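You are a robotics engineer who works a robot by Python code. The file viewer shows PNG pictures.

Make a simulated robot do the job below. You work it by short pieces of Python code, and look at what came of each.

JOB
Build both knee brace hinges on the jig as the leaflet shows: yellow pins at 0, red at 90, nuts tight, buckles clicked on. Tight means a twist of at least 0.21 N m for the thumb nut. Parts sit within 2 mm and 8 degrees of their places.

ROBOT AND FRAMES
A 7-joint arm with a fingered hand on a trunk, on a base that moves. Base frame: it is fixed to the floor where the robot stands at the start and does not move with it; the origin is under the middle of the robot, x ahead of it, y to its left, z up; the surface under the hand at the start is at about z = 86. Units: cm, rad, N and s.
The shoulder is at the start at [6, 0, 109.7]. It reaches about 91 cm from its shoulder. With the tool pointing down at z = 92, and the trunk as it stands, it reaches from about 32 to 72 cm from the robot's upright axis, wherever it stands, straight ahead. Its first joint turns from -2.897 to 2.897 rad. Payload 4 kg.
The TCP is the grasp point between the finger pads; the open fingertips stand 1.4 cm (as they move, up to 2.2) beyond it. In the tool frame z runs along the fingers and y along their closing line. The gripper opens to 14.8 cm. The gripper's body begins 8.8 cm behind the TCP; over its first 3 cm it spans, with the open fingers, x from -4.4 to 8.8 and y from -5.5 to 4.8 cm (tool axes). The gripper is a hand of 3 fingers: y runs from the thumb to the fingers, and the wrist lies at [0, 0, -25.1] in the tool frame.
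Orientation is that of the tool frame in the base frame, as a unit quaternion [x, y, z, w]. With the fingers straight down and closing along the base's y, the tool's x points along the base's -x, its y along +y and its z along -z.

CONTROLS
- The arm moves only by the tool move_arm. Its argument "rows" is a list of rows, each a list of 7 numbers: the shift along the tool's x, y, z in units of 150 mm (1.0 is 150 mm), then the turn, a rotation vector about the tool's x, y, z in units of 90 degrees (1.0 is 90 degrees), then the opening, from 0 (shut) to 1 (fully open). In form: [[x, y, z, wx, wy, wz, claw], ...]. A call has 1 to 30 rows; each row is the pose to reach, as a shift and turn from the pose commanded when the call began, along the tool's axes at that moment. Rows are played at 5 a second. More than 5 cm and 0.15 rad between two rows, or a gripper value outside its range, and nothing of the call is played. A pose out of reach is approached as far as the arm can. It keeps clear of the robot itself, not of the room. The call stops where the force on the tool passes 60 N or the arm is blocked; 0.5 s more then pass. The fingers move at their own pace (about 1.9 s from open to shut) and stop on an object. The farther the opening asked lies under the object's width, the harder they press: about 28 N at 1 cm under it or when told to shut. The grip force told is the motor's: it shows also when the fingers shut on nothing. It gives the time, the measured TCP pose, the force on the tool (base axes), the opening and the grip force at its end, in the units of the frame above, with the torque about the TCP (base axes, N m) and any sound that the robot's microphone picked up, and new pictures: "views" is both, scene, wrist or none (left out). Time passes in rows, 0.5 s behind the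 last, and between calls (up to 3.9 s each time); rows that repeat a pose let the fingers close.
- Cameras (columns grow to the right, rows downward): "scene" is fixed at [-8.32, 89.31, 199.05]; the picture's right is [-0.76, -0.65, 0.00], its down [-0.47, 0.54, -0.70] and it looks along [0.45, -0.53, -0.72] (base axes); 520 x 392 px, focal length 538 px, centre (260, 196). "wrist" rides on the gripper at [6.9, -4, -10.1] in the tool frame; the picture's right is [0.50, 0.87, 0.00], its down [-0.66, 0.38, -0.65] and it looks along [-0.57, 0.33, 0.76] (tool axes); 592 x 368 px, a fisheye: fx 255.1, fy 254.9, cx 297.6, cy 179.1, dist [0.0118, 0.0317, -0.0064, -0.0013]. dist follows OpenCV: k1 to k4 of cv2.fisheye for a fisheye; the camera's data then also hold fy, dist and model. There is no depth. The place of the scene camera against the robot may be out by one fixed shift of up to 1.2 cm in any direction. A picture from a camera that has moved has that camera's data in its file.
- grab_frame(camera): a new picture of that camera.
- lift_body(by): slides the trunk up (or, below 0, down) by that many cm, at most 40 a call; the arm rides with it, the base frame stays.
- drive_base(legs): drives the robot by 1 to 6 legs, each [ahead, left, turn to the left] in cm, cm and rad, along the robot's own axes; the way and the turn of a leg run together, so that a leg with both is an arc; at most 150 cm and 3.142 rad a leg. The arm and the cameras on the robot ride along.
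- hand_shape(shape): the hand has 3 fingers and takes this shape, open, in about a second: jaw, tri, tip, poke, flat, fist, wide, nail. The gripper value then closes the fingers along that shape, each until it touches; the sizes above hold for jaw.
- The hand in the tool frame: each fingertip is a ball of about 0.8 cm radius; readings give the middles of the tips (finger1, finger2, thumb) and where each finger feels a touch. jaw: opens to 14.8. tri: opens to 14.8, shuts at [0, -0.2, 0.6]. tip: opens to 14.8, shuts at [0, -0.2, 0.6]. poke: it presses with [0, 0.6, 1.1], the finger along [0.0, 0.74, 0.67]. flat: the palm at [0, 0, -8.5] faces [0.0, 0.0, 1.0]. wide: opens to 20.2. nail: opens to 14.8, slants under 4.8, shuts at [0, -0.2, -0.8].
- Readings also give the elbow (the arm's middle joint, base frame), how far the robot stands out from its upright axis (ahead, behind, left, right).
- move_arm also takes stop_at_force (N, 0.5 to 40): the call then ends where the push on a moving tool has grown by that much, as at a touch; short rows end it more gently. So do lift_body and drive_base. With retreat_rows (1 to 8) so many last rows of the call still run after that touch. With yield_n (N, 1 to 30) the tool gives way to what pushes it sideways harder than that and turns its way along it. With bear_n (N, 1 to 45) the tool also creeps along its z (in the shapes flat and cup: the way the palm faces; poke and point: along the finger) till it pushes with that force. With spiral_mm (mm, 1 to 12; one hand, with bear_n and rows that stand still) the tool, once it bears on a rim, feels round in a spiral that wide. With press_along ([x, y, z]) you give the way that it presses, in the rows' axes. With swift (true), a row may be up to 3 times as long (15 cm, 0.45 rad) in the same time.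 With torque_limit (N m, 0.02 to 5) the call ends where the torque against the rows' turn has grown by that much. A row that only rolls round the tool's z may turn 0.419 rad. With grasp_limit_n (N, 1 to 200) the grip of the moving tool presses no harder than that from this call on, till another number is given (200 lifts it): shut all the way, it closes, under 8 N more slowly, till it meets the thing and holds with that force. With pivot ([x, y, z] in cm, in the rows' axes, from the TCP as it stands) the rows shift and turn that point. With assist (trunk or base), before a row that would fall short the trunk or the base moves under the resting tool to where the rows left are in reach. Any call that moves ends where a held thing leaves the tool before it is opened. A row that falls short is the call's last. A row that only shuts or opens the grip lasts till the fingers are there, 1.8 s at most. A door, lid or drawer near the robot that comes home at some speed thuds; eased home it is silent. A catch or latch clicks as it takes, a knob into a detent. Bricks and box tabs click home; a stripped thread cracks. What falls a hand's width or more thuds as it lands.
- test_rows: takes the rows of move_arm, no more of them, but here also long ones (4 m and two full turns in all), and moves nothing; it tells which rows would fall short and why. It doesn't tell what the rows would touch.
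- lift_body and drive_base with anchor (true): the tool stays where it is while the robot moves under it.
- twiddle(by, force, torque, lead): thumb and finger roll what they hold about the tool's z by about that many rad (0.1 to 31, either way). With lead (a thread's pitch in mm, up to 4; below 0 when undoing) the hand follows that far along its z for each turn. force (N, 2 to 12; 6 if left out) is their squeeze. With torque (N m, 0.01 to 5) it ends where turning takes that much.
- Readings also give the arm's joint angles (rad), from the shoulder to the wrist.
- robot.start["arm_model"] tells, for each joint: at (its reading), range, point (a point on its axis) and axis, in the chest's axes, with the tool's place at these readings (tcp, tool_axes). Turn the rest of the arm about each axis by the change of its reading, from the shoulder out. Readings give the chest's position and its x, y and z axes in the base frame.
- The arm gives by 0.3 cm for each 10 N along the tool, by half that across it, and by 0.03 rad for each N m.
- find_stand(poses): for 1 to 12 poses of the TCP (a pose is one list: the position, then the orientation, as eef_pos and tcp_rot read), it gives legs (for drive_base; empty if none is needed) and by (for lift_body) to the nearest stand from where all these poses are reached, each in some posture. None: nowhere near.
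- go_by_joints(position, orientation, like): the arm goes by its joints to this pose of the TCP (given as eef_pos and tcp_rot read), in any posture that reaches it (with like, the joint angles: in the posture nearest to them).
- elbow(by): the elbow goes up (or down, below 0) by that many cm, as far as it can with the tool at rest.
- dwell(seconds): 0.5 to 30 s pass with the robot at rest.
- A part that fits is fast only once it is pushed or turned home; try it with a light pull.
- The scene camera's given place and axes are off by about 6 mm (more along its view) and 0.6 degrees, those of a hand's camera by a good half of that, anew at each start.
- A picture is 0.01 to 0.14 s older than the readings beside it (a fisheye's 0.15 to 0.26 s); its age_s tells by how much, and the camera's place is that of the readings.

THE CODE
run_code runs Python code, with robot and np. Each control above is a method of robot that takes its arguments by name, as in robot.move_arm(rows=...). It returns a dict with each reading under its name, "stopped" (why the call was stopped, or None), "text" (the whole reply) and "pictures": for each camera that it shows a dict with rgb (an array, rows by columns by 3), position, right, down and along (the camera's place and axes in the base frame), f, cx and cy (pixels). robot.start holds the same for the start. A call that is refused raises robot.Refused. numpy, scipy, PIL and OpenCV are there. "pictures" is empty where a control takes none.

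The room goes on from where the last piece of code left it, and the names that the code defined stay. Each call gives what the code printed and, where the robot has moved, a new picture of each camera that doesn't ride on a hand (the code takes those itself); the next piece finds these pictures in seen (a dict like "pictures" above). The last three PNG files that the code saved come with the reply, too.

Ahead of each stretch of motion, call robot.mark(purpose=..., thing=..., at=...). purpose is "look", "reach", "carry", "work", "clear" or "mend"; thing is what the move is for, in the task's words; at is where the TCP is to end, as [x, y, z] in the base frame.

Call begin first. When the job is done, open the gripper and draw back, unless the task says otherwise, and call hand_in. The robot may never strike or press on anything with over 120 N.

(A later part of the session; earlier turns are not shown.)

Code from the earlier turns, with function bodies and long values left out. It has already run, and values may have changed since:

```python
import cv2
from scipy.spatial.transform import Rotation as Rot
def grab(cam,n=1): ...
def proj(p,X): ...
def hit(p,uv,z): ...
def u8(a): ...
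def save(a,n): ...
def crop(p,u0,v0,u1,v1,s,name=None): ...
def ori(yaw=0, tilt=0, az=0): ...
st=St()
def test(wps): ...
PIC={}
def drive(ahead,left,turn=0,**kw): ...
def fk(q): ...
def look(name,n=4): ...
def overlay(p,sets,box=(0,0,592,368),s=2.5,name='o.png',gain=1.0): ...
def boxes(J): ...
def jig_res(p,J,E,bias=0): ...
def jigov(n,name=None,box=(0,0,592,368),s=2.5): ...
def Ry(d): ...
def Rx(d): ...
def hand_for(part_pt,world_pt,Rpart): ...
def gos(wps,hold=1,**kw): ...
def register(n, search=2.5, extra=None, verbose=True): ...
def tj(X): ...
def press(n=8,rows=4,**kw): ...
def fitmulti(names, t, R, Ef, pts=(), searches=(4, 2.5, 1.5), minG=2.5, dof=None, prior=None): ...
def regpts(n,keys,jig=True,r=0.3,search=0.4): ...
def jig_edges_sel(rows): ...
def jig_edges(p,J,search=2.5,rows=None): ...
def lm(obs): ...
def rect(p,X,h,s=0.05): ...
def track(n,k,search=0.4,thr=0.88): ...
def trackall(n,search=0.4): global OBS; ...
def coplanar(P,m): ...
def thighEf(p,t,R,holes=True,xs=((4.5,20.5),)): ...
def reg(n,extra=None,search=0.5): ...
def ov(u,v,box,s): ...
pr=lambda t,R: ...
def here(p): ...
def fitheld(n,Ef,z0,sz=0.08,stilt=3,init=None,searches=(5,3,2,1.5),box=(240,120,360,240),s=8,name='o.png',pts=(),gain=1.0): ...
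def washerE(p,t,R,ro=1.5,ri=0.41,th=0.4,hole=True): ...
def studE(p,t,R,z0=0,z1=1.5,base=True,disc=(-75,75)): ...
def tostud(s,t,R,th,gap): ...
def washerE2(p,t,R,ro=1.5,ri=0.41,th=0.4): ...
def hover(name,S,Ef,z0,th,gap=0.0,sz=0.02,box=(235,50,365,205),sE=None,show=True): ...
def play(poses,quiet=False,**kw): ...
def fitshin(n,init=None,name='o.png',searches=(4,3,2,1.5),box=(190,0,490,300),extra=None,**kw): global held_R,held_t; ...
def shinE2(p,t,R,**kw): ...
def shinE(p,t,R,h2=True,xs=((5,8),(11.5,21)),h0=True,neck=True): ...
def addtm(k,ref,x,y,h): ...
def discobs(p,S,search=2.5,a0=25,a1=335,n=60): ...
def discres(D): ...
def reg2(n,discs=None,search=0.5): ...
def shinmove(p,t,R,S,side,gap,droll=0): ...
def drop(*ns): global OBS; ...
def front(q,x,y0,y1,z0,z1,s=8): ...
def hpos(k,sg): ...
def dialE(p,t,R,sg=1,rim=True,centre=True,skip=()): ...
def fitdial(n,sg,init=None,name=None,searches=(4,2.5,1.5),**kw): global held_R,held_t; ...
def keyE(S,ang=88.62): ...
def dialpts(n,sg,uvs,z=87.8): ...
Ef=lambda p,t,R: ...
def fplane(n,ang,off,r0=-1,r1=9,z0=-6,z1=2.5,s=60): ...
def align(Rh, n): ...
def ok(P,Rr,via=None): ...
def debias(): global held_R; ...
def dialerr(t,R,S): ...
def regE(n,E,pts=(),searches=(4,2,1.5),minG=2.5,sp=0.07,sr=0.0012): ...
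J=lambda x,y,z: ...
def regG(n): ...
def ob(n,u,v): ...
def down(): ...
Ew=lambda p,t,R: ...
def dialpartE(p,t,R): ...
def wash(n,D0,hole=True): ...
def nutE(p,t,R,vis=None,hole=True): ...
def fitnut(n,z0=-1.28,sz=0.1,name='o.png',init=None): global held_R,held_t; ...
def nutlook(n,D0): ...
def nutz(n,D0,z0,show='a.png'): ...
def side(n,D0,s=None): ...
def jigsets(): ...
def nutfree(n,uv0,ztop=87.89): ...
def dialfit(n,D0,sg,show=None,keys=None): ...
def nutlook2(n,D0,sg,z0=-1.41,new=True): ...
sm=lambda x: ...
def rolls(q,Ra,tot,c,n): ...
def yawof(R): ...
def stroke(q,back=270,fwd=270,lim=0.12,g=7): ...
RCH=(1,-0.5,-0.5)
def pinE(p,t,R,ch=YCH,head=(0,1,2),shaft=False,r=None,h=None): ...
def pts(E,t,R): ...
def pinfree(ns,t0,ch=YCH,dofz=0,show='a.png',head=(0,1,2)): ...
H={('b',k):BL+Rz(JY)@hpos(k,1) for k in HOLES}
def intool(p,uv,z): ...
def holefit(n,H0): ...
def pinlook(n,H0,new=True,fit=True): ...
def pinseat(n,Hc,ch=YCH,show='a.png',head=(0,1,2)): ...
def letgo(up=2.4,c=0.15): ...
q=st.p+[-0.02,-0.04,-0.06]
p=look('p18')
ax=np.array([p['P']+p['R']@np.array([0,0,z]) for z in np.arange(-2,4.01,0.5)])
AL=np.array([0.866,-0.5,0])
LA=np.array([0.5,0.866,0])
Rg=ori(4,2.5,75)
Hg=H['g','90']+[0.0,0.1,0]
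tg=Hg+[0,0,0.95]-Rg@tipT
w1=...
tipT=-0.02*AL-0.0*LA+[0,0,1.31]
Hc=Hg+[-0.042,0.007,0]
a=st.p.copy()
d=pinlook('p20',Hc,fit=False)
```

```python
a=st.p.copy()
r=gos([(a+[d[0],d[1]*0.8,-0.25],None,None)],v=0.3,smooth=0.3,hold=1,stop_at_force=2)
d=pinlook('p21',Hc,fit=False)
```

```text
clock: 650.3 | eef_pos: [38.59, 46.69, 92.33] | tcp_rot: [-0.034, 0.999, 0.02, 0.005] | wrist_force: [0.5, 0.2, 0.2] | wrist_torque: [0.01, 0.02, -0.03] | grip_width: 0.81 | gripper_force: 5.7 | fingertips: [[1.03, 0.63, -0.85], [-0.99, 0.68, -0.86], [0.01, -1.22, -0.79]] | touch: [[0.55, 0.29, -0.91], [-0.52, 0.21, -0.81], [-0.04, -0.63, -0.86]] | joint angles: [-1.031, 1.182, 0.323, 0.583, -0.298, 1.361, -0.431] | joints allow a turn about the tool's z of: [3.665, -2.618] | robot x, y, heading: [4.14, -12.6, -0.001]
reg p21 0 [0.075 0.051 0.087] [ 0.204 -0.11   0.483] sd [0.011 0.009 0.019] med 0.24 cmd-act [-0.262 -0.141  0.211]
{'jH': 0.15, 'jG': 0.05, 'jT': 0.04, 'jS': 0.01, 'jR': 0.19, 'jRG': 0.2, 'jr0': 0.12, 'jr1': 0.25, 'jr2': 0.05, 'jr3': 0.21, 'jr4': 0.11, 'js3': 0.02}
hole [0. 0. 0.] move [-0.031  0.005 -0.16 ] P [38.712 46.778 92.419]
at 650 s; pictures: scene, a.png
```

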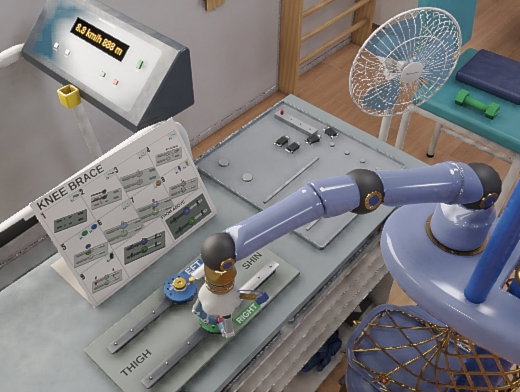

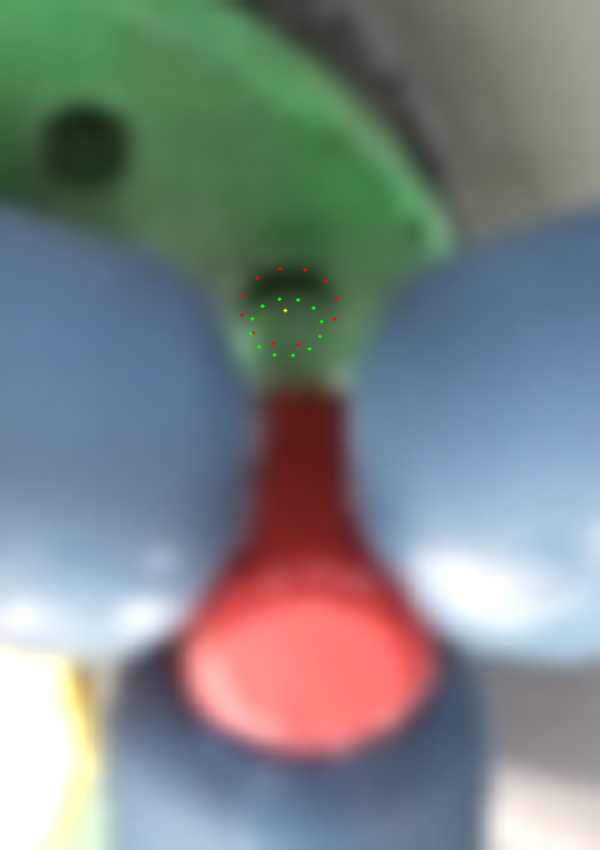

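```python
a=st.p+[-0.01,0.02,0]
r=play([(a+[0,0,-z],st.R,0) for z in (0.08,0.18,0.3,0.44,0.6,0.78,0.96,1.12,1.26,1.38,1.48)],stop_at_force=2.5)
d=pinlook('p22',Hc,fit=False)
```

```text
clock: 652.8 | eef_pos: [38.63, 46.76, 90.89] | tcp_rot: [-0.034, 0.999, 0.02, 0.006] | wrist_force: [0.5, 0.9, 0.6] | wrist_torque: [-0.02, -0.01, 0.03] | grip_width: 0.81 | gripper_force: 6.5 | fingertips: [[1.06, 0.59, -0.88], [-0.99, 0.68, -0.86], [0.02, -1.12, -0.89]] | touch: [[0.48, 0.37, -0.89], [-0.5, 0.3, -0.84], [0.12, -0.56, -0.8]] | joint angles: [-1.03, 1.19, 0.319, 0.609, -0.3, 1.326, -0.428] | joints allow a turn about the tool's z of: [3.665, -2.618] | robot x, y, heading: [4.14, -12.6, -0.001]
reg p22 0 [ 0.077 -0.024  0.027] [0.23  0.086 0.708] sd [0.011 0.009 0.02 ] med 0.25 cmd-act [-0.254 -0.066  0.201]
{'jH': 0.16, 'jG': 0.07, 'jT': 0.03, 'jR': 0.2, 'jRG': 0.16, 'jr0': 0.09, 'jr1': 0.26, 'jr2': 0.09, 'jr3': 0.27, 'jr4': 0.06, 'js3': 0.16}
hole [0. 0. 0.] move [-0.016  0.06   1.31 ] P [38.694 46.723 90.949]
at 653 s; pictures: scene, a.png
```

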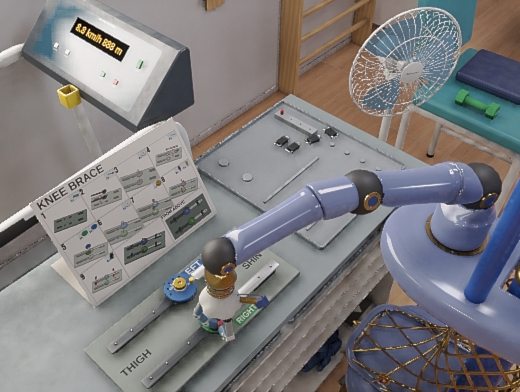

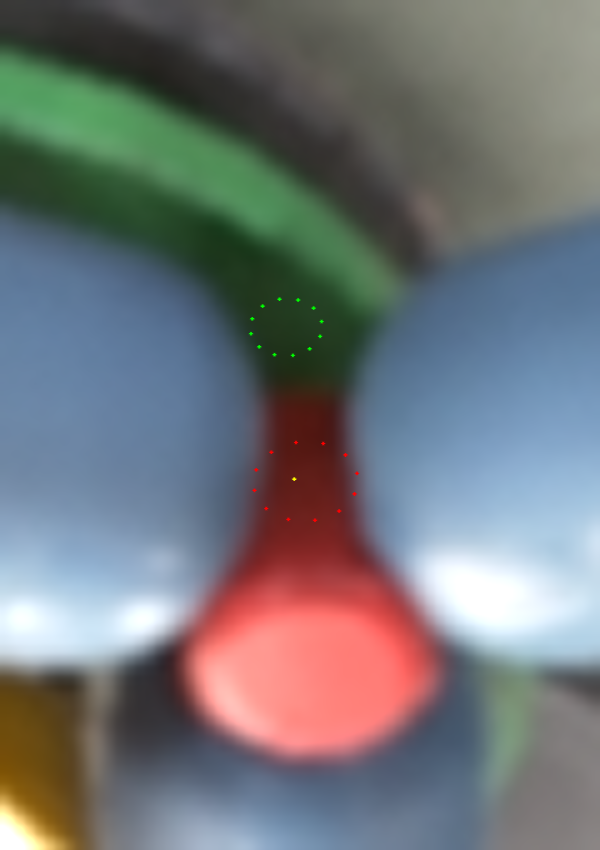

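```python
robot.mark(purpose='clear',thing='first red pin',at=[38.7,46.8,93.3])
r=letgo()
p=look('p23'); reg('p23'); t=pinseat('p23',Hc,ch=(1,-1,0))
print(r['text'])
sc=grab('scene',3)
for uv in ((455,190),(425,190),(487,190),(455,168),(455,212)): print(uv,hit(sc,np.array(uv,float),3))
crop(sc,330,0,520,392,3,'b.png')
```

```text
clock: 655.5 | eef_pos: [38.53, 46.8, 93.37] | tcp_rot: [-0.034, 0.999, 0.02, 0.005] | wrist_force: [0.1, -0.1, -0.4] | wrist_torque: [-0.04, -0.01, -0.03] | grip_width: 2.16 | gripper_force: 0.2 | fingertips: [[1.58, 0.93, -0.81], [-1.74, 0.88, -0.87], [-0.02, -1.95, -0.87]] | joint angles: [-1.037, 1.176, 0.321, 0.564, -0.295, 1.384, -0.433] | joints allow a turn about the tool's z of: [3.491, -2.618] | robot x, y, heading: [4.14, -12.6, -0.001]
reg p23 0 [ 0.1  -0.02 -0.1 ] [1.036 0.183 0.878] sd [0.012 0.011 0.02 ] med 0.31 cmd-act [-0.197 -0.058  0.335]
{'jH': 0.15, 'jG': 0.06, 'jT': 0.07, 'jS': 0.14, 'jR': 0.13, 'jRG': 0.18, 'jr0': 0.15, 'jr1': 0.31, 'jr2': 0.05, 'jr3': 0.14, 'js2': 0.16, 'js3': 0.13}
fit t [38.682 46.827 92.473] ypr [0. 0. 0.] med 0.51
top over dial [-0.029 -0.021  1.522]
clock: 655.5
eef_pos: [38.53, 46.8, 93.37]
tcp_rot: [-0.034, 0.999, 0.02, 0.005]
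wrist_force: [0.1, -0.1, -0.4]
wrist_torque: [-0.04, -0.01, -0.03]
grip_width: 2.16
gripper_force: 0.2
shape: nail
fingertips: [[1.58, 0.93, -0.81], [-1.74, 0.88, -0.87], [-0.02, -1.95, -0.87]]
joint angles: [-1.037, 1.176, 0.321, 0.564, -0.295, 1.384, -0.433]
elbow: [25.42, 15.72, 119.52]
joints allow a turn about the tool's z of: [3.491, -2.618]
trunk travel left (down, up): [-53.3, 5.7]
robot x, y, heading: [4.14, -12.6, -0.001]
stands out: [40.8, 33.1, 64.2, 29.6]
chest position: [4.22, -12.83, 109.74]
chest axes: [[1.0, 0.0008, -0.0001], [-0.0008, 1.0, -0.0003], [0.0001, 0.0003, 1.0]]
(455, 190) [  42.469 -123.136    3.   ]
(425, 190) [  54.13  -113.117    3.   ]
(487, 190) [  30.031 -133.822    3.   ]
(455, 168) [  50.082 -138.388    3.   ]
(455, 212) [  35.441 -109.057    3.   ]
at 655 s; pictures: scene, a.png, b.png
```

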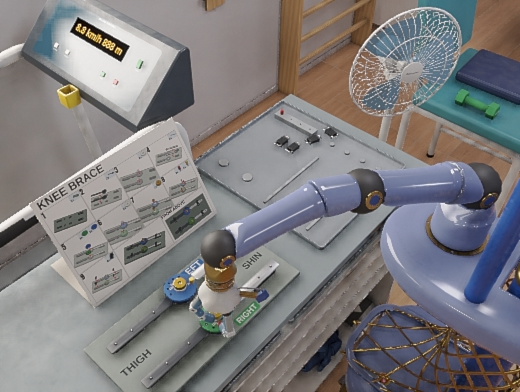

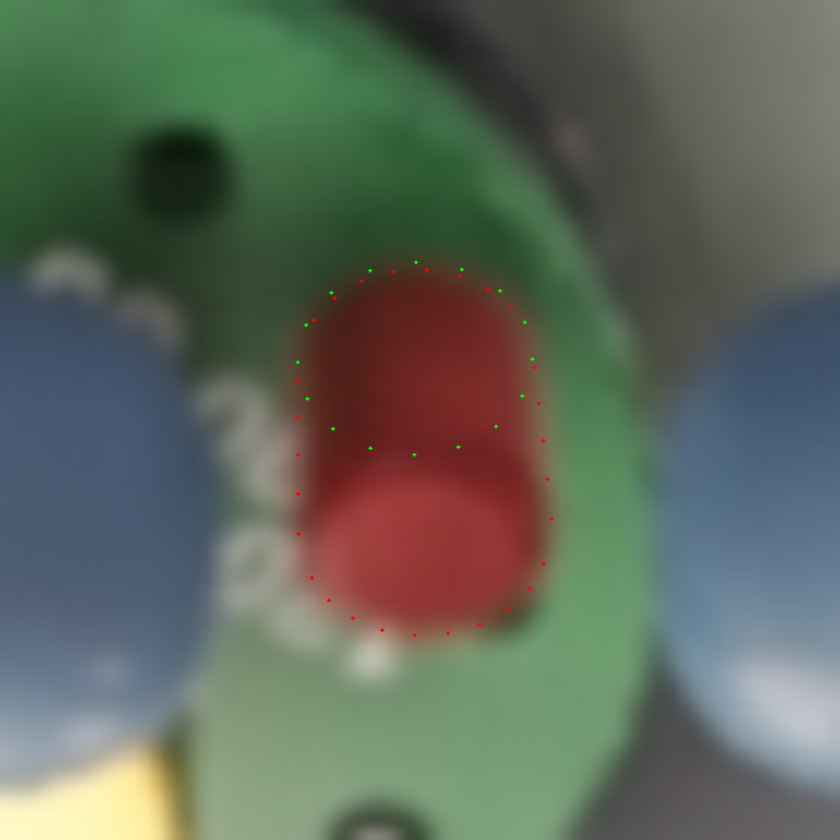

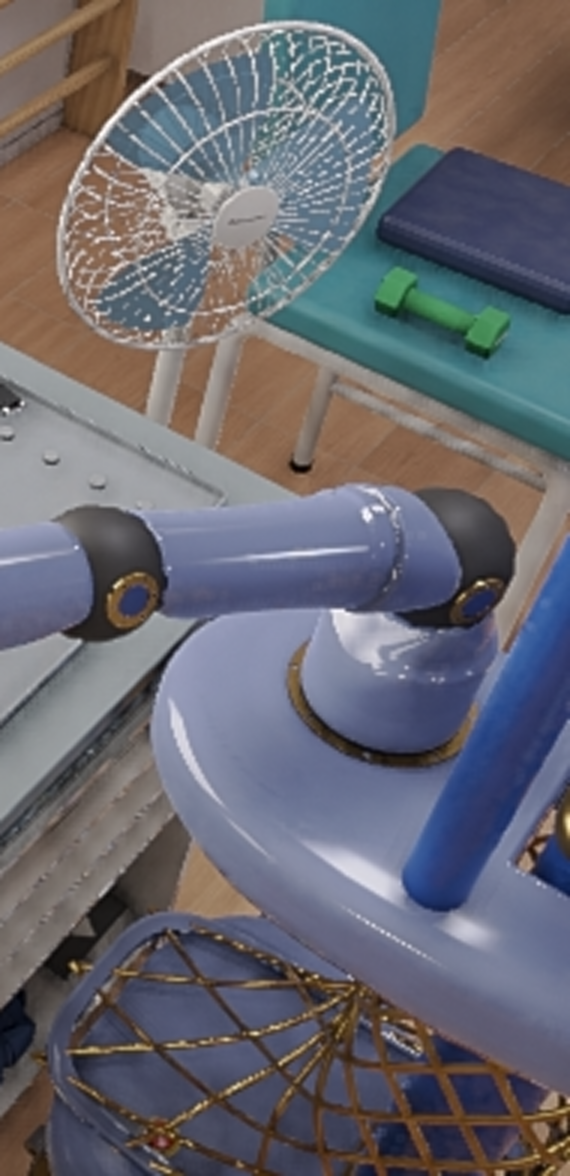

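```python
R2p=np.array([79.66,-26.5,89.95])
robot.mark(purpose='reach',thing='second red pin',at=[79.75,-26.5,88.7])
Rr=ori(-161,11.6,-11)
w1=[(st.p+[0,-2,2.6],None,0.16,2.5),(np.array([54,12,97.5]),ori(-75,2,0),None,4),(np.array([76.5,-23,95.]),ori(-158,11.6,-11),None,4),(np.array([79.3,-26.4,91.4]),Rr,None,1.8)]
test(w1+[(np.array([79.85,-26.5,88.7]),None,None)])
```

```text
28 every row is in reach
fingertips at the last pose, as now bent (base frame): [[81.6, -26.7, 89.8], [78.5, -27.8, 89.2], [79.2, -24.6, 89.2]]
at 655 s; pictures: scene
```

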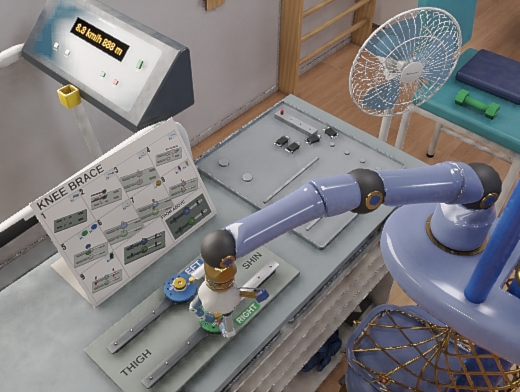

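```python
r=gos(w1,hold=1)
p=look('p24'); t=pinfree(['p24'],R2p,ch=RCH)
save(cv2.resize(p['rgb'],None,fx=2,fy=2,interpolation=cv2.INTER_CUBIC),'b.png')
```

```text
clock: 661.3 | eef_pos: [79.5, -26.3, 91.31] | tcp_rot: [0.981, 0.167, 0.094, 0.036] | wrist_force: [0.5, 0.0, -0.4] | wrist_torque: [0.01, 0.0, 0.0] | grip_width: 2.28 | gripper_force: 0.1 | fingertips: [[1.58, 0.93, -0.81], [-1.74, 0.88, -0.87], [0.05, -1.93, -0.81]] | joint angles: [0.119, 1.241, -0.305, 0.503, 0.309, 1.216, 0.963] | joints allow a turn about the tool's z of: [2.094, -4.189] | robot x, y, heading: [4.14, -12.6, -0.001]
fit t [ 79.663 -26.586  89.95 ] ypr [0. 0. 0.] med 0.76
pin-hand [ 0.201 -0.314 -1.397] hand [ 79.462 -26.272  91.347]
at 661 s; pictures: scene, a.png, b.png
```

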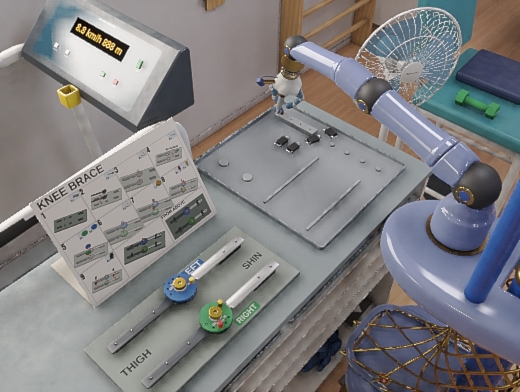

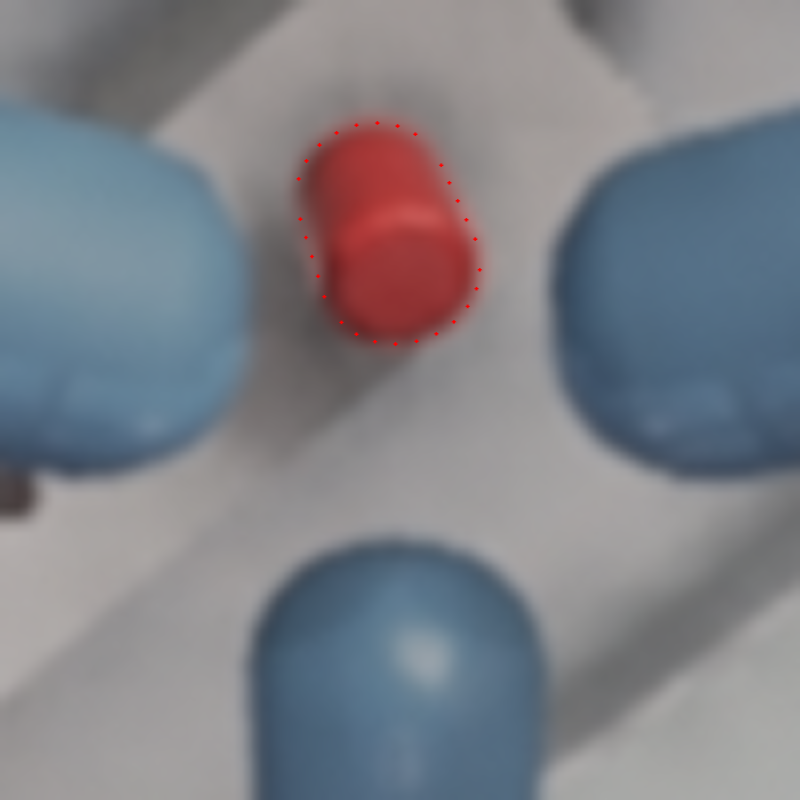

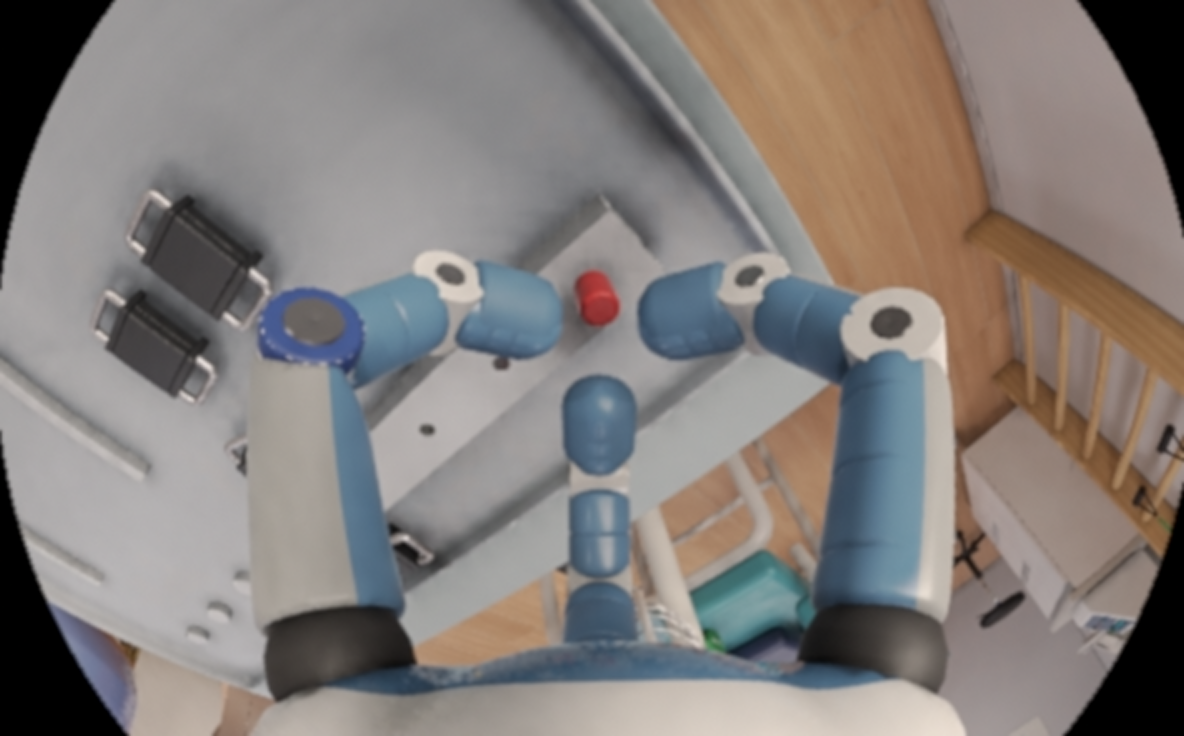

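```python
G=0.06*LA+[0,0,-0.87]
dd=t-(p['P']+p['R']@G); print(dd)
tg=st.p+[dd[0],dd[1],0]; tg[2]=88.72
r=gos([(tg+[-0.12,0,1.6],None,None),(tg,None,0.145)],v=0.9,hold=0,stop_at_force=2.5)
p=look('p25'); t=pinfree(['p25'],t,ch=RCH); dd=t-(p['P']+p['R']@G); print(dd)
```

```text
[ 0.328 -0.308 -2.26 ]
clock: 663.0 | eef_pos: [79.83, -26.57, 88.7] | tcp_rot: [0.981, 0.167, 0.095, 0.036] | wrist_force: [0.2, 0.0, 0.0] | wrist_torque: [-0.01, -0.01, -0.02] | grip_width: 2.22 | gripper_force: 0.1 | fingertips: [[1.58, 0.93, -0.81], [-1.74, 0.88, -0.87], [-0.01, -1.89, -0.8]] | joint angles: [0.129, 1.299, -0.3, 0.469, 0.311, 1.19, 0.965] | joints allow a turn about the tool's z of: [2.094, -4.014] | robot x, y, heading: [4.14, -12.6, -0.001]
fit t [ 79.64  -26.595  89.95 ] ypr [0. 0. 0.] med 0.42
pin-hand [-0.158  0.001  1.289] hand [ 79.798 -26.596  88.661]
[-0.029  0.008  0.426]
at 663 s; pictures: scene, a.png
```

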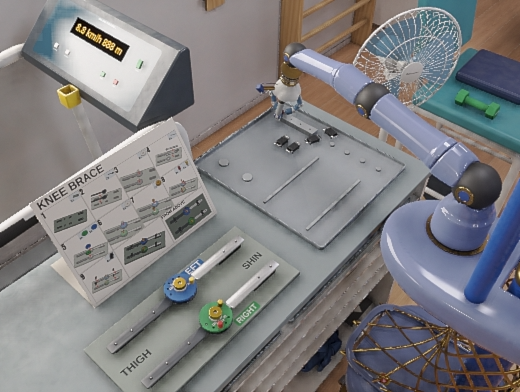

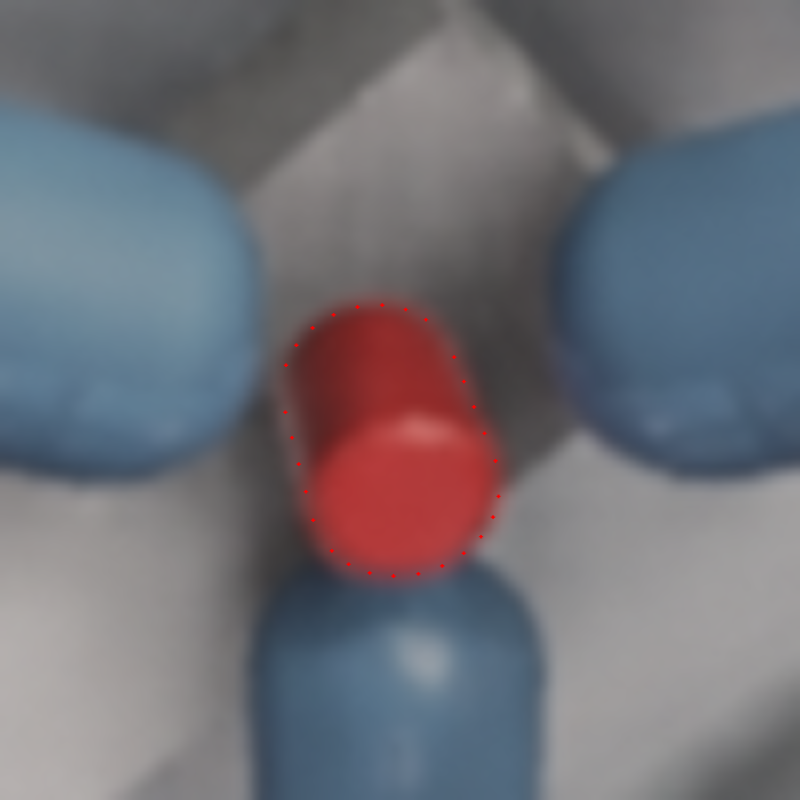

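```python
q=st.p+[0.0,0.0,-0.13]
r=play([(q,st.R,0.12)]+[(q,st.R,0)]*6,grasp_limit_n=7)
p=look('p26'); b1=crop(p,270,125,330,205,9)
robot.mark(purpose='carry',thing='second red pin',at=[float(x) for x in H['b','90']])
a=st.p.copy()
r=gos([(a+[0,0,2.0],None,None,0.5),(a+[-0.2,0,3.3],None,None,1.0)],hold=0,stop_at_force=6)
p=look('p27'); ax=np.array([p['P']+p['R']@np.array([0,0,z]) for z in np.arange(-2,4.01,0.5)]); save(np.hstack([b1,overlay(p,[ax],(270,125,330,205),9,None)]),'a.png')
```

```text
clock: 664.9 | eef_pos: [79.73, -26.77, 88.47] | tcp_rot: [0.981, 0.167, 0.094, 0.036] | wrist_force: [-1.8, 0.3, -0.1] | mean force: [-1.04, 0.12, -0.09] | wrist_torque: [0.02, 0.06, 0.02] | grip_width: 0.94 | gripper_force: 7.0 | fingertips: [[0.99, 0.56, -0.87], [-1.1, 0.6, -0.85], [0.03, -1.24, -0.9]] | touch: [[0.49, 0.3, -1.02], [-0.59, 0.36, -0.6], [-0.09, -0.59, -0.78]] | joint angles: [0.131, 1.304, -0.3, 0.464, 0.311, 1.19, 0.965] | joints allow a turn about the tool's z of: [2.094, -4.014] | robot x, y, heading: [4.14, -12.6, -0.001]
clock: 667.0 | eef_pos: [79.6, -26.69, 91.76] | tcp_rot: [0.981, 0.167, 0.095, 0.036] | wrist_force: [-0.3, 0.4, -0.1] | wrist_torque: [0.02, 0.02, 0.0] | grip_width: 0.94 | gripper_force: 6.5 | fingertips: [[0.99, 0.56, -0.87], [-1.08, 0.48, -0.88], [0.03, -1.24, -0.9]] | touch: [[0.5, 0.2, -1.03], [-0.56, 0.21, -0.73], [-0.01, -0.61, -0.79]] | joint angles: [0.131, 1.255, -0.302, 0.463, 0.305, 1.241, 0.967] | joints allow a turn about the tool's z of: [2.094, -4.014] | robot x, y, heading: [4.14, -12.6, -0.001]
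at 667 s; pictures: scene, a.png
```

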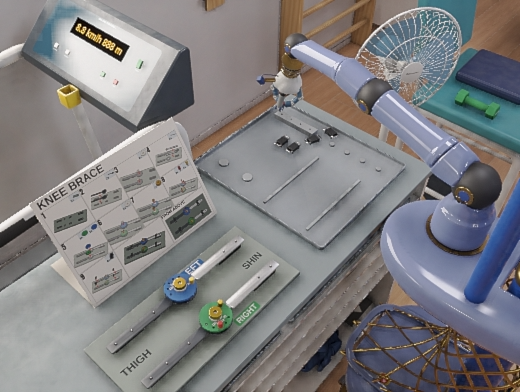

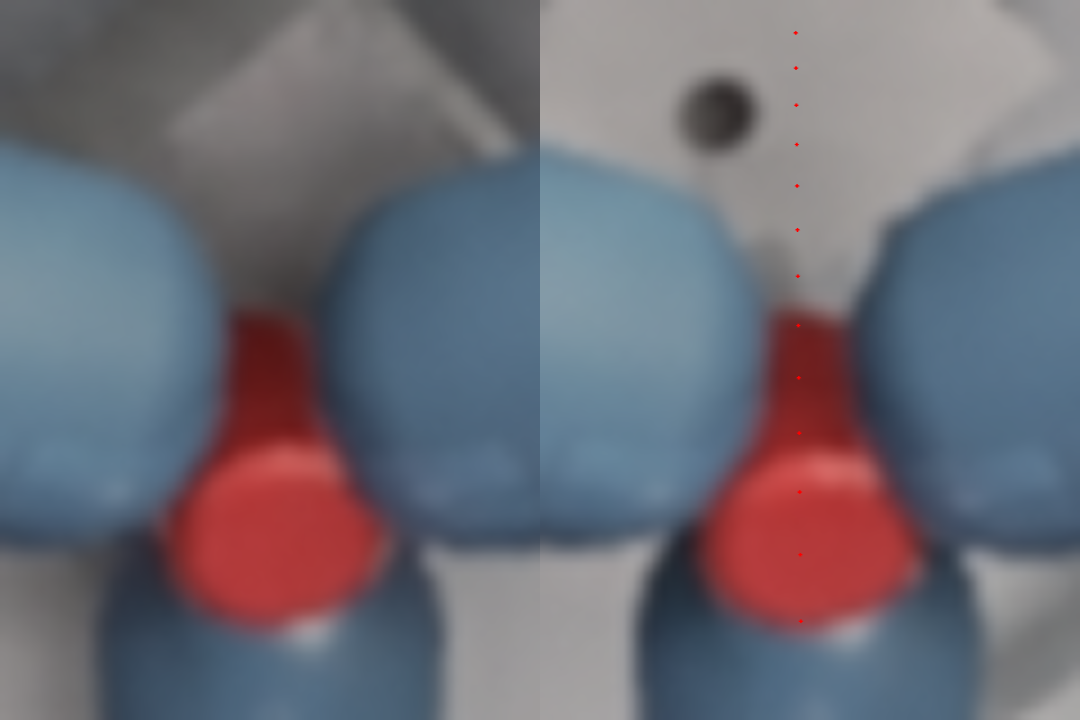

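```python
p=look('p28',8)
im=crop(p,285,140,315,200,16); im=np.clip((im-60)*2.2,0,255)
o=u8(im).copy()
def pinmodel(lat,alo,top=np.array([0,0,-1.42]),L=2.75):
    ax=np.array([0,0,1.])+np.tan(np.radians(lat))*LA+np.tan(np.radians(alo))*AL; ax/=np.linalg.norm(ax); return top,top+ax*L,ax
def toolpx(p,X): return proj(p,np.atleast_2d(X)@p['R'].T+p['P'])
for lat,col in((-6.5,(255,0,0)),(-10,(0,255,0))):
    T0,T1,ax_=pinmodel(lat,lat*0.577,top=0.06*LA+0.05*AL+[0,0,-1.42])
    e1=np.cross(ax_,AL); e1/=np.linalg.norm(e1); e2=np.cross(ax_,e1); an=np.linspace(0,2*np.pi,16,endpoint=False)[:,None]
    C=np.cos(an)*e1+np.sin(an)*e2
    X=np.vstack([T1+0.2*C,T0+0.55*C,T0+ax_*1.42+0.575*C])
    for q in (toolpx(p,X)-[285,140]+.5)*16-.5: cv2.circle(o,(int(q[0]),int(q[1])),2,col,-1)
    print(T1,T1@AL,T1@LA)
save(np.hstack([u8(im),o]),'a.png')
```

```text
[-0.237 -0.153  1.307] -0.12872554399333289 -0.250639728337873
[-0.4   -0.248  1.275] -0.22230397511878497 -0.41516762737992424
at 667 s; pictures: a.png
```

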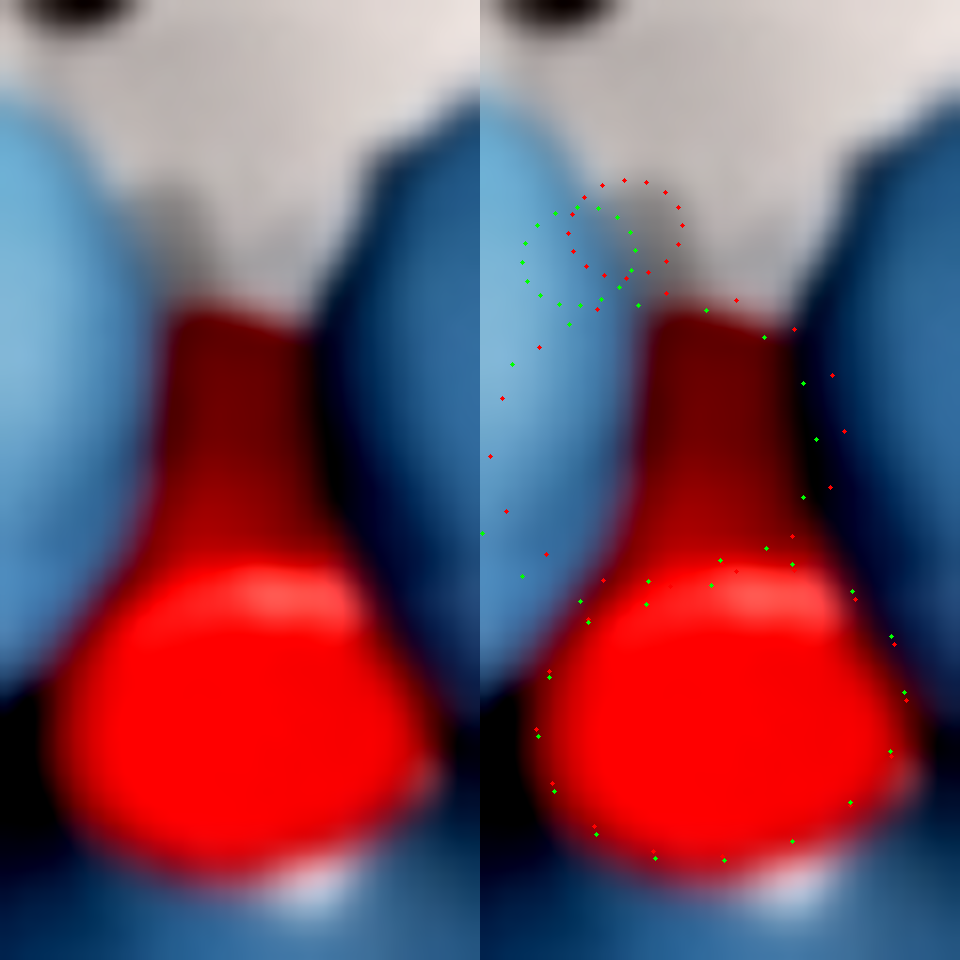

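```python
T0,tipT,axT=pinmodel(-6.5,-3.75,top=0.06*LA+0.05*AL+[0,0,-1.42])
Rb=ori(-127); v_=Rb@axT; Rb=Rot.align_vectors([[0,0,-1.]],[v_])[0].as_matrix()@Rb; print(Rb@axT,Rb[:,2])
r=gos([(st.p+[-2.5,1,2.8],None,None,2.5),(np.array([64,-10,96.5]),ori(-150,8,0),None,4)],hold=0)
r=drive(0.5,15.6)
Hb=H['b','90']+[0.0,-0.03,0]; tg=Hb+[0,0,0.95]-Rb@tipT
w1=[(np.array([57,25,97.]),Rb,None,4),(tg+[0,-2.5,2.8],Rb,None,3.5),(tg,None,None,1.5)]
test(w1)
```

```text
[-0. -0. -1.] [ 0.12   0.051 -0.991]
clock: 669.1 | eef_pos: [64.05, -9.96, 96.22] | tcp_rot: [0.964, 0.257, 0.067, 0.021] | wrist_force: [-0.9, 0.9, 0.2] | wrist_torque: [-0.02, 0.01, 0.02] | grip_width: 0.93 | gripper_force: 6.6 | fingertips: [[0.99, 0.56, -0.87], [-1.1, 0.61, -0.92], [0.03, -1.24, -0.9]] | touch: [[0.55, 0.23, -1.02], [-0.5, 0.26, -0.82], [-0.08, -0.53, -0.81]] | joint angles: [-0.297, 0.602, -0.335, 1.578, 0.237, 0.86, 0.937] | joints allow a turn about the tool's z of: [2.618, -4.712] | robot x, y, heading: [4.14, -12.6, -0.001]
clock: 671.0 | eef_pos: [64.55, 5.69, 96.36] | tcp_rot: [0.964, 0.257, 0.067, 0.02] | wrist_force: [0.6, -0.1, 0.2] | wrist_torque: [0.0, -0.01, 0.0] | grip_width: 0.93 | gripper_force: 7.2 | fingertips: [[0.99, 0.56, -0.87], [-1.06, 0.6, -0.84], [0.03, -1.24, -0.9]] | touch: [[0.47, 0.3, -0.93], [-0.56, 0.3, -0.86], [0.0, -0.64, -0.79]] | joint angles: [-0.295, 0.604, -0.335, 1.574, 0.237, 0.864, 0.935] | robot x, y, heading: [4.7, 2.89, -0.008]
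15 every row is in reach
fingertips at the last pose, as now bent (base frame): [[57.4, 46.7, 94.3], [56.2, 45.1, 94.0], [55.4, 47.0, 94.0]]
at 671 s; pictures: scene
```

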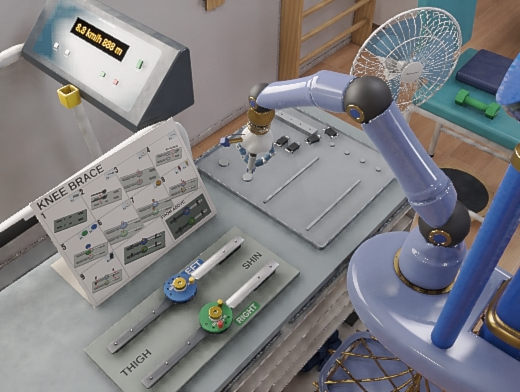

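```python
r=gos(w1,hold=1)
d=pinlook('p29',Hb); crop(PIC['p29'],180,50,400,230,4,'b.png')
```

```text
clock: 675.3 | eef_pos: [56.44, 46.33, 93.23] | tcp_rot: [0.893, 0.444, 0.065, 0.001] | wrist_force: [-0.2, 0.0, -0.3] | wrist_torque: [0.0, -0.01, -0.05] | grip_width: 0.97 | gripper_force: 6.3 | fingertips: [[0.99, 0.56, -0.87], [-1.0, 0.56, -0.9], [0.03, -1.24, -0.9]] | touch: [[0.62, 0.21, -0.99], [-0.55, 0.31, -0.8], [-0.07, -0.56, -0.84]] | joint angles: [-0.869, 0.925, -0.183, 1.051, 0.122, 1.052, 1.36] | joints allow a turn about the tool's z of: [1.92, -4.887] | robot x, y, heading: [4.7, 2.85, -0.008]
reg p29 0 [-0.033  0.002  0.011] [-0.037  0.055 -0.137] sd [0.033 0.06  0.042] med 0.12 cmd-act [ 0.021 -0.033 -0.024]
{'jS': 0.06, 'jHI': 0.04, 'js2': 0.13, 'js3': 0.05}
fit t [56.255 46.376 90.951] ypr [0. 0. 0.] med 0.4
hole [-0.043  0.098  0.   ] move [-0.016  0.058 -0.974] P [56.382 46.341 93.257]
at 675 s; pictures: scene, a.png, b.png
```

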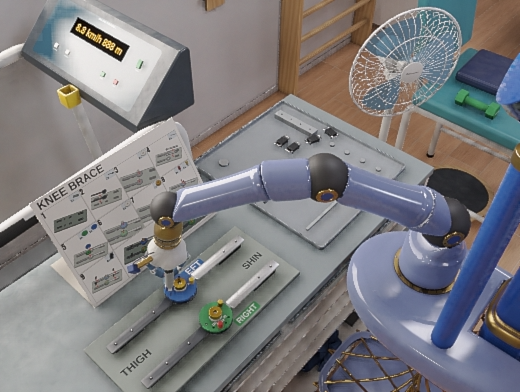

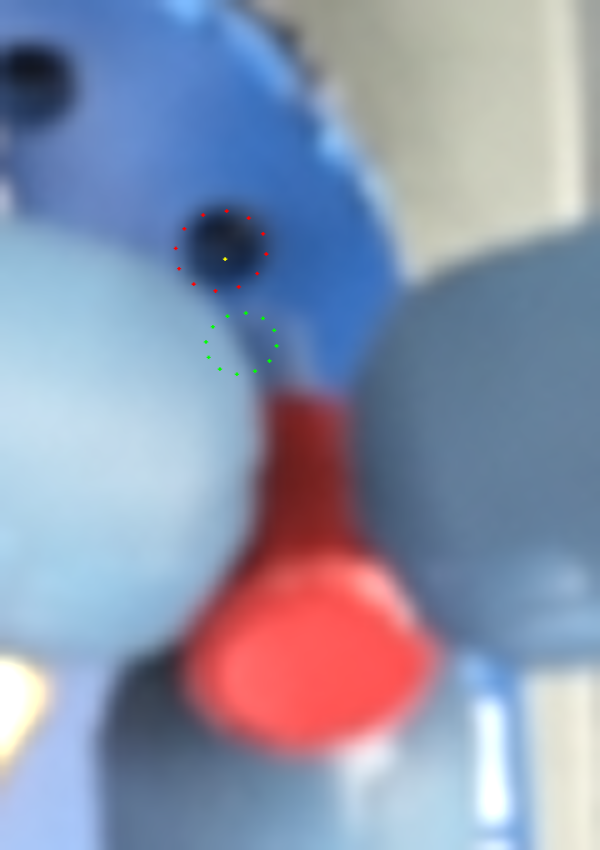

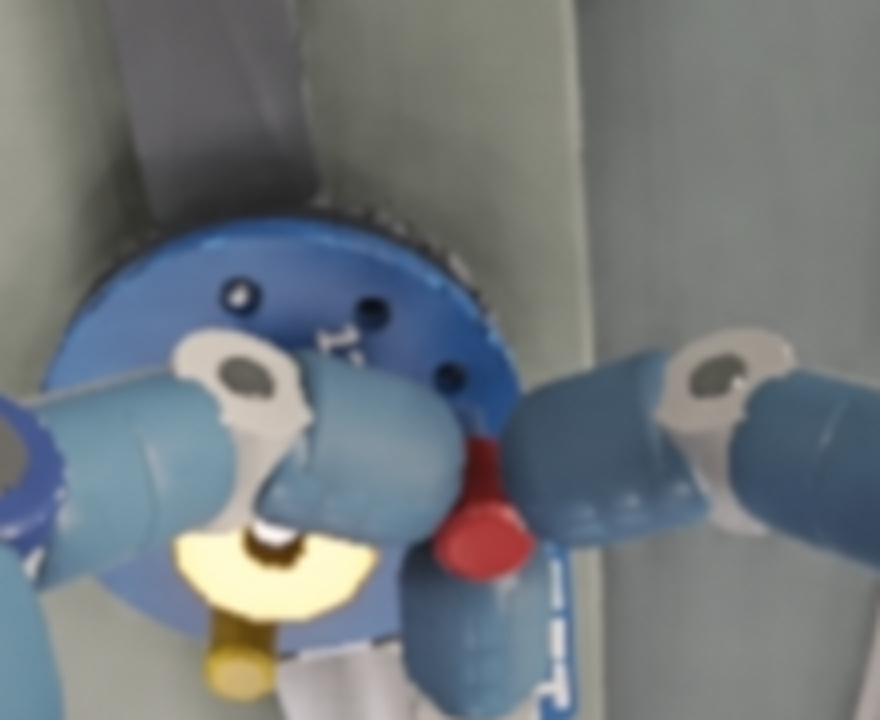

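```python
p=look('p30',10); reg('p30')
def enh(p,box=(285,140,315,170),s=18):
    im=crop(p,*box,s); lo,hi=np.percentile(im,2),np.percentile(im,98); return np.clip((im-lo)/(hi-lo)*255,0,255)
def chroma(p,box=(285,140,315,170),s=18):
    im=crop(p,*box,s); c=(im[...,2]-im[...,0])/(im.sum(2)+1); lo,hi=np.percentile(c,15),np.percentile(c,98); return np.repeat(np.clip((c-lo)/(hi-lo)*255,0,255)[...,None],3,2)
save(np.vstack([np.hstack([enh(PIC['p28']),enh(PIC['p30'])]),np.hstack([enh(PIC['p18']),chroma(PIC['p30'])])]),'a.png')
```

```text
reg p30 0 [-0.033  0.002  0.011] [-0.036  0.055 -0.138] sd [0.033 0.06  0.042] med 0.12 cmd-act [ 0.021 -0.033 -0.024]
{'jS': 0.06, 'jHI': 0.05, 'js2': 0.13, 'js3': 0.05}
at 675 s; pictures: a.png
```

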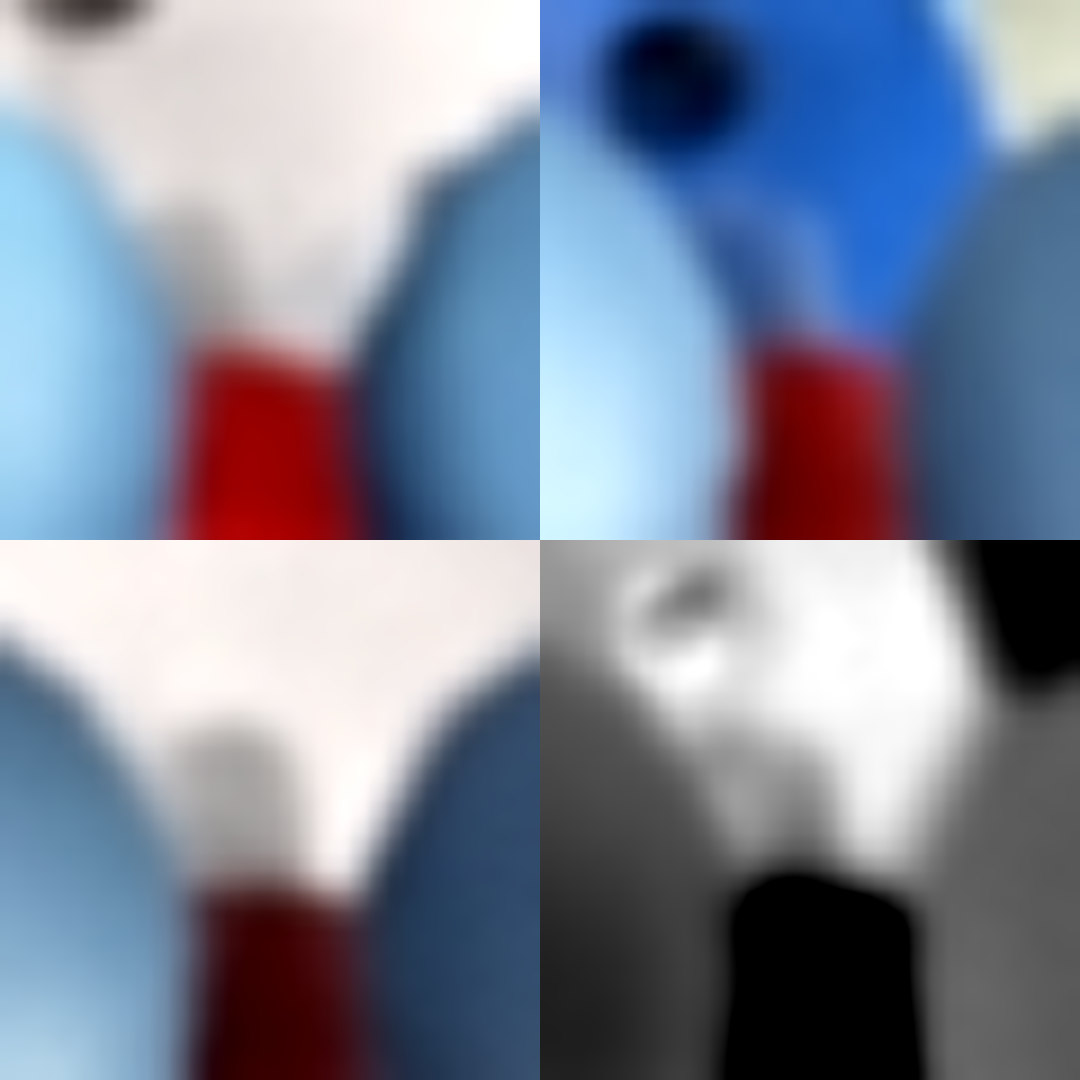

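```python
T0,tipT,axT=pinmodel(-2.8,-2.2,top=0.06*LA+0.035*AL+[0,0,-1.42]); print(tipT@AL,tipT@LA,tipT[2])
Hc=Hb+[-0.043,0.098,0]
Rb=ori(-127); Rb=Rot.align_vectors([[0,0,-1.]],[Rb@axT])[0].as_matrix()@Rb
off=st.p-p['P']; tg=Hc+[0,0,0.42]-Rb@tipT+off
r=gos([(tg,Rb,None)],v=0.3,w=0.04,smooth=0.3,hold=1,stop_at_force=2)
d=pinlook('p31',Hc,fit=False)
```

```text
-0.07043753805931051 -0.07423483036505646 1.3246973762849126
clock: 676.3 | eef_pos: [56.39, 46.3, 92.8] | tcp_rot: [0.895, 0.446, 0.032, -0.003] | wrist_force: [0.0, 0.3, 0.4] | wrist_torque: [-0.01, 0.0, 0.0] | grip_width: 0.97 | gripper_force: 7.1 | fingertips: [[0.99, 0.56, -0.87], [-1.0, 0.56, -0.9], [0.03, -1.24, -0.9]] | touch: [[0.46, 0.33, -1.05], [-0.5, 0.26, -0.8], [0.0, -0.61, -0.8]] | joint angles: [-0.843, 0.988, -0.168, 0.939, 0.138, 1.162, 1.351] | joints allow a turn about the tool's z of: [1.92, -4.712] | robot x, y, heading: [4.7, 2.85, -0.008]
reg p31 0 [-0.004  0.032 -0.059] [ 0.197 -0.081 -0.07 ] sd [0.037 0.07  0.052] med 0.13 cmd-act [-0.051 -0.003 -0.028]
{'jS': 0.05, 'js3': 0.08}
hole [0. 0. 0.] move [-0.073  0.029 -0.424] P [56.338 46.365 92.703]
at 676 s; pictures: scene, a.png
```

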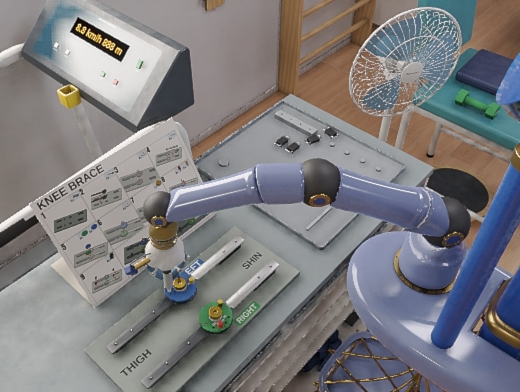

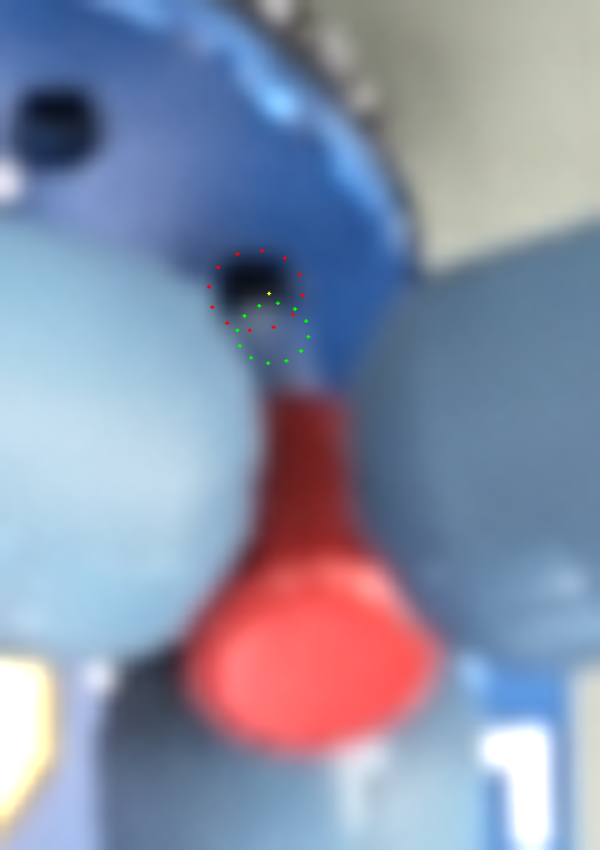

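```python
a=st.p+[-0.07,0.02,0]
r=play([(a+[0,0,-z],st.R,0) for z in (0.1,0.22,0.33,0.44,0.56,0.7,0.88,1.06,1.24,1.4,1.54,1.66)],stop_at_force=2.5)
d=pinlook('p32',Hc,fit=False)
```

```text
clock: 679.2 | eef_pos: [56.21, 46.17, 91.0] | tcp_rot: [0.895, 0.446, 0.032, -0.002] | wrist_force: [0.2, -0.5, 1.2] | wrist_torque: [0.03, -0.02, -0.01] | grip_width: 0.78 | gripper_force: 4.7 | fingertips: [[0.89, 0.51, -0.8], [-1.0, 0.46, -0.84], [-0.02, -1.1, -0.93]] | touch: [[0.48, 0.33, -0.22], [-0.52, 0.23, -0.22], [0.01, -0.63, -0.28]] | joint angles: [-0.845, 1.002, -0.166, 0.967, 0.14, 1.121, 1.349] | joints allow a turn about the tool's z of: [1.92, -4.712] | robot x, y, heading: [4.7, 2.85, -0.008]
reg p32 0 [-0.025  0.018 -0.086] [0.1   0.029 0.125] sd [0.017 0.048 0.04 ] med 0.25 cmd-act [0.066 0.122 0.056]
{'jS': 0.09, 'jl2': 0.09, 'jl3': 0.1, 'jl4': 0.13, 'jm4': 3.67, 'js3': 0.07}
hole [0. 0. 0.] move [0.113 0.135 1.319] P [56.152 46.259 90.96 ]
at 679 s; pictures: scene, a.png
```

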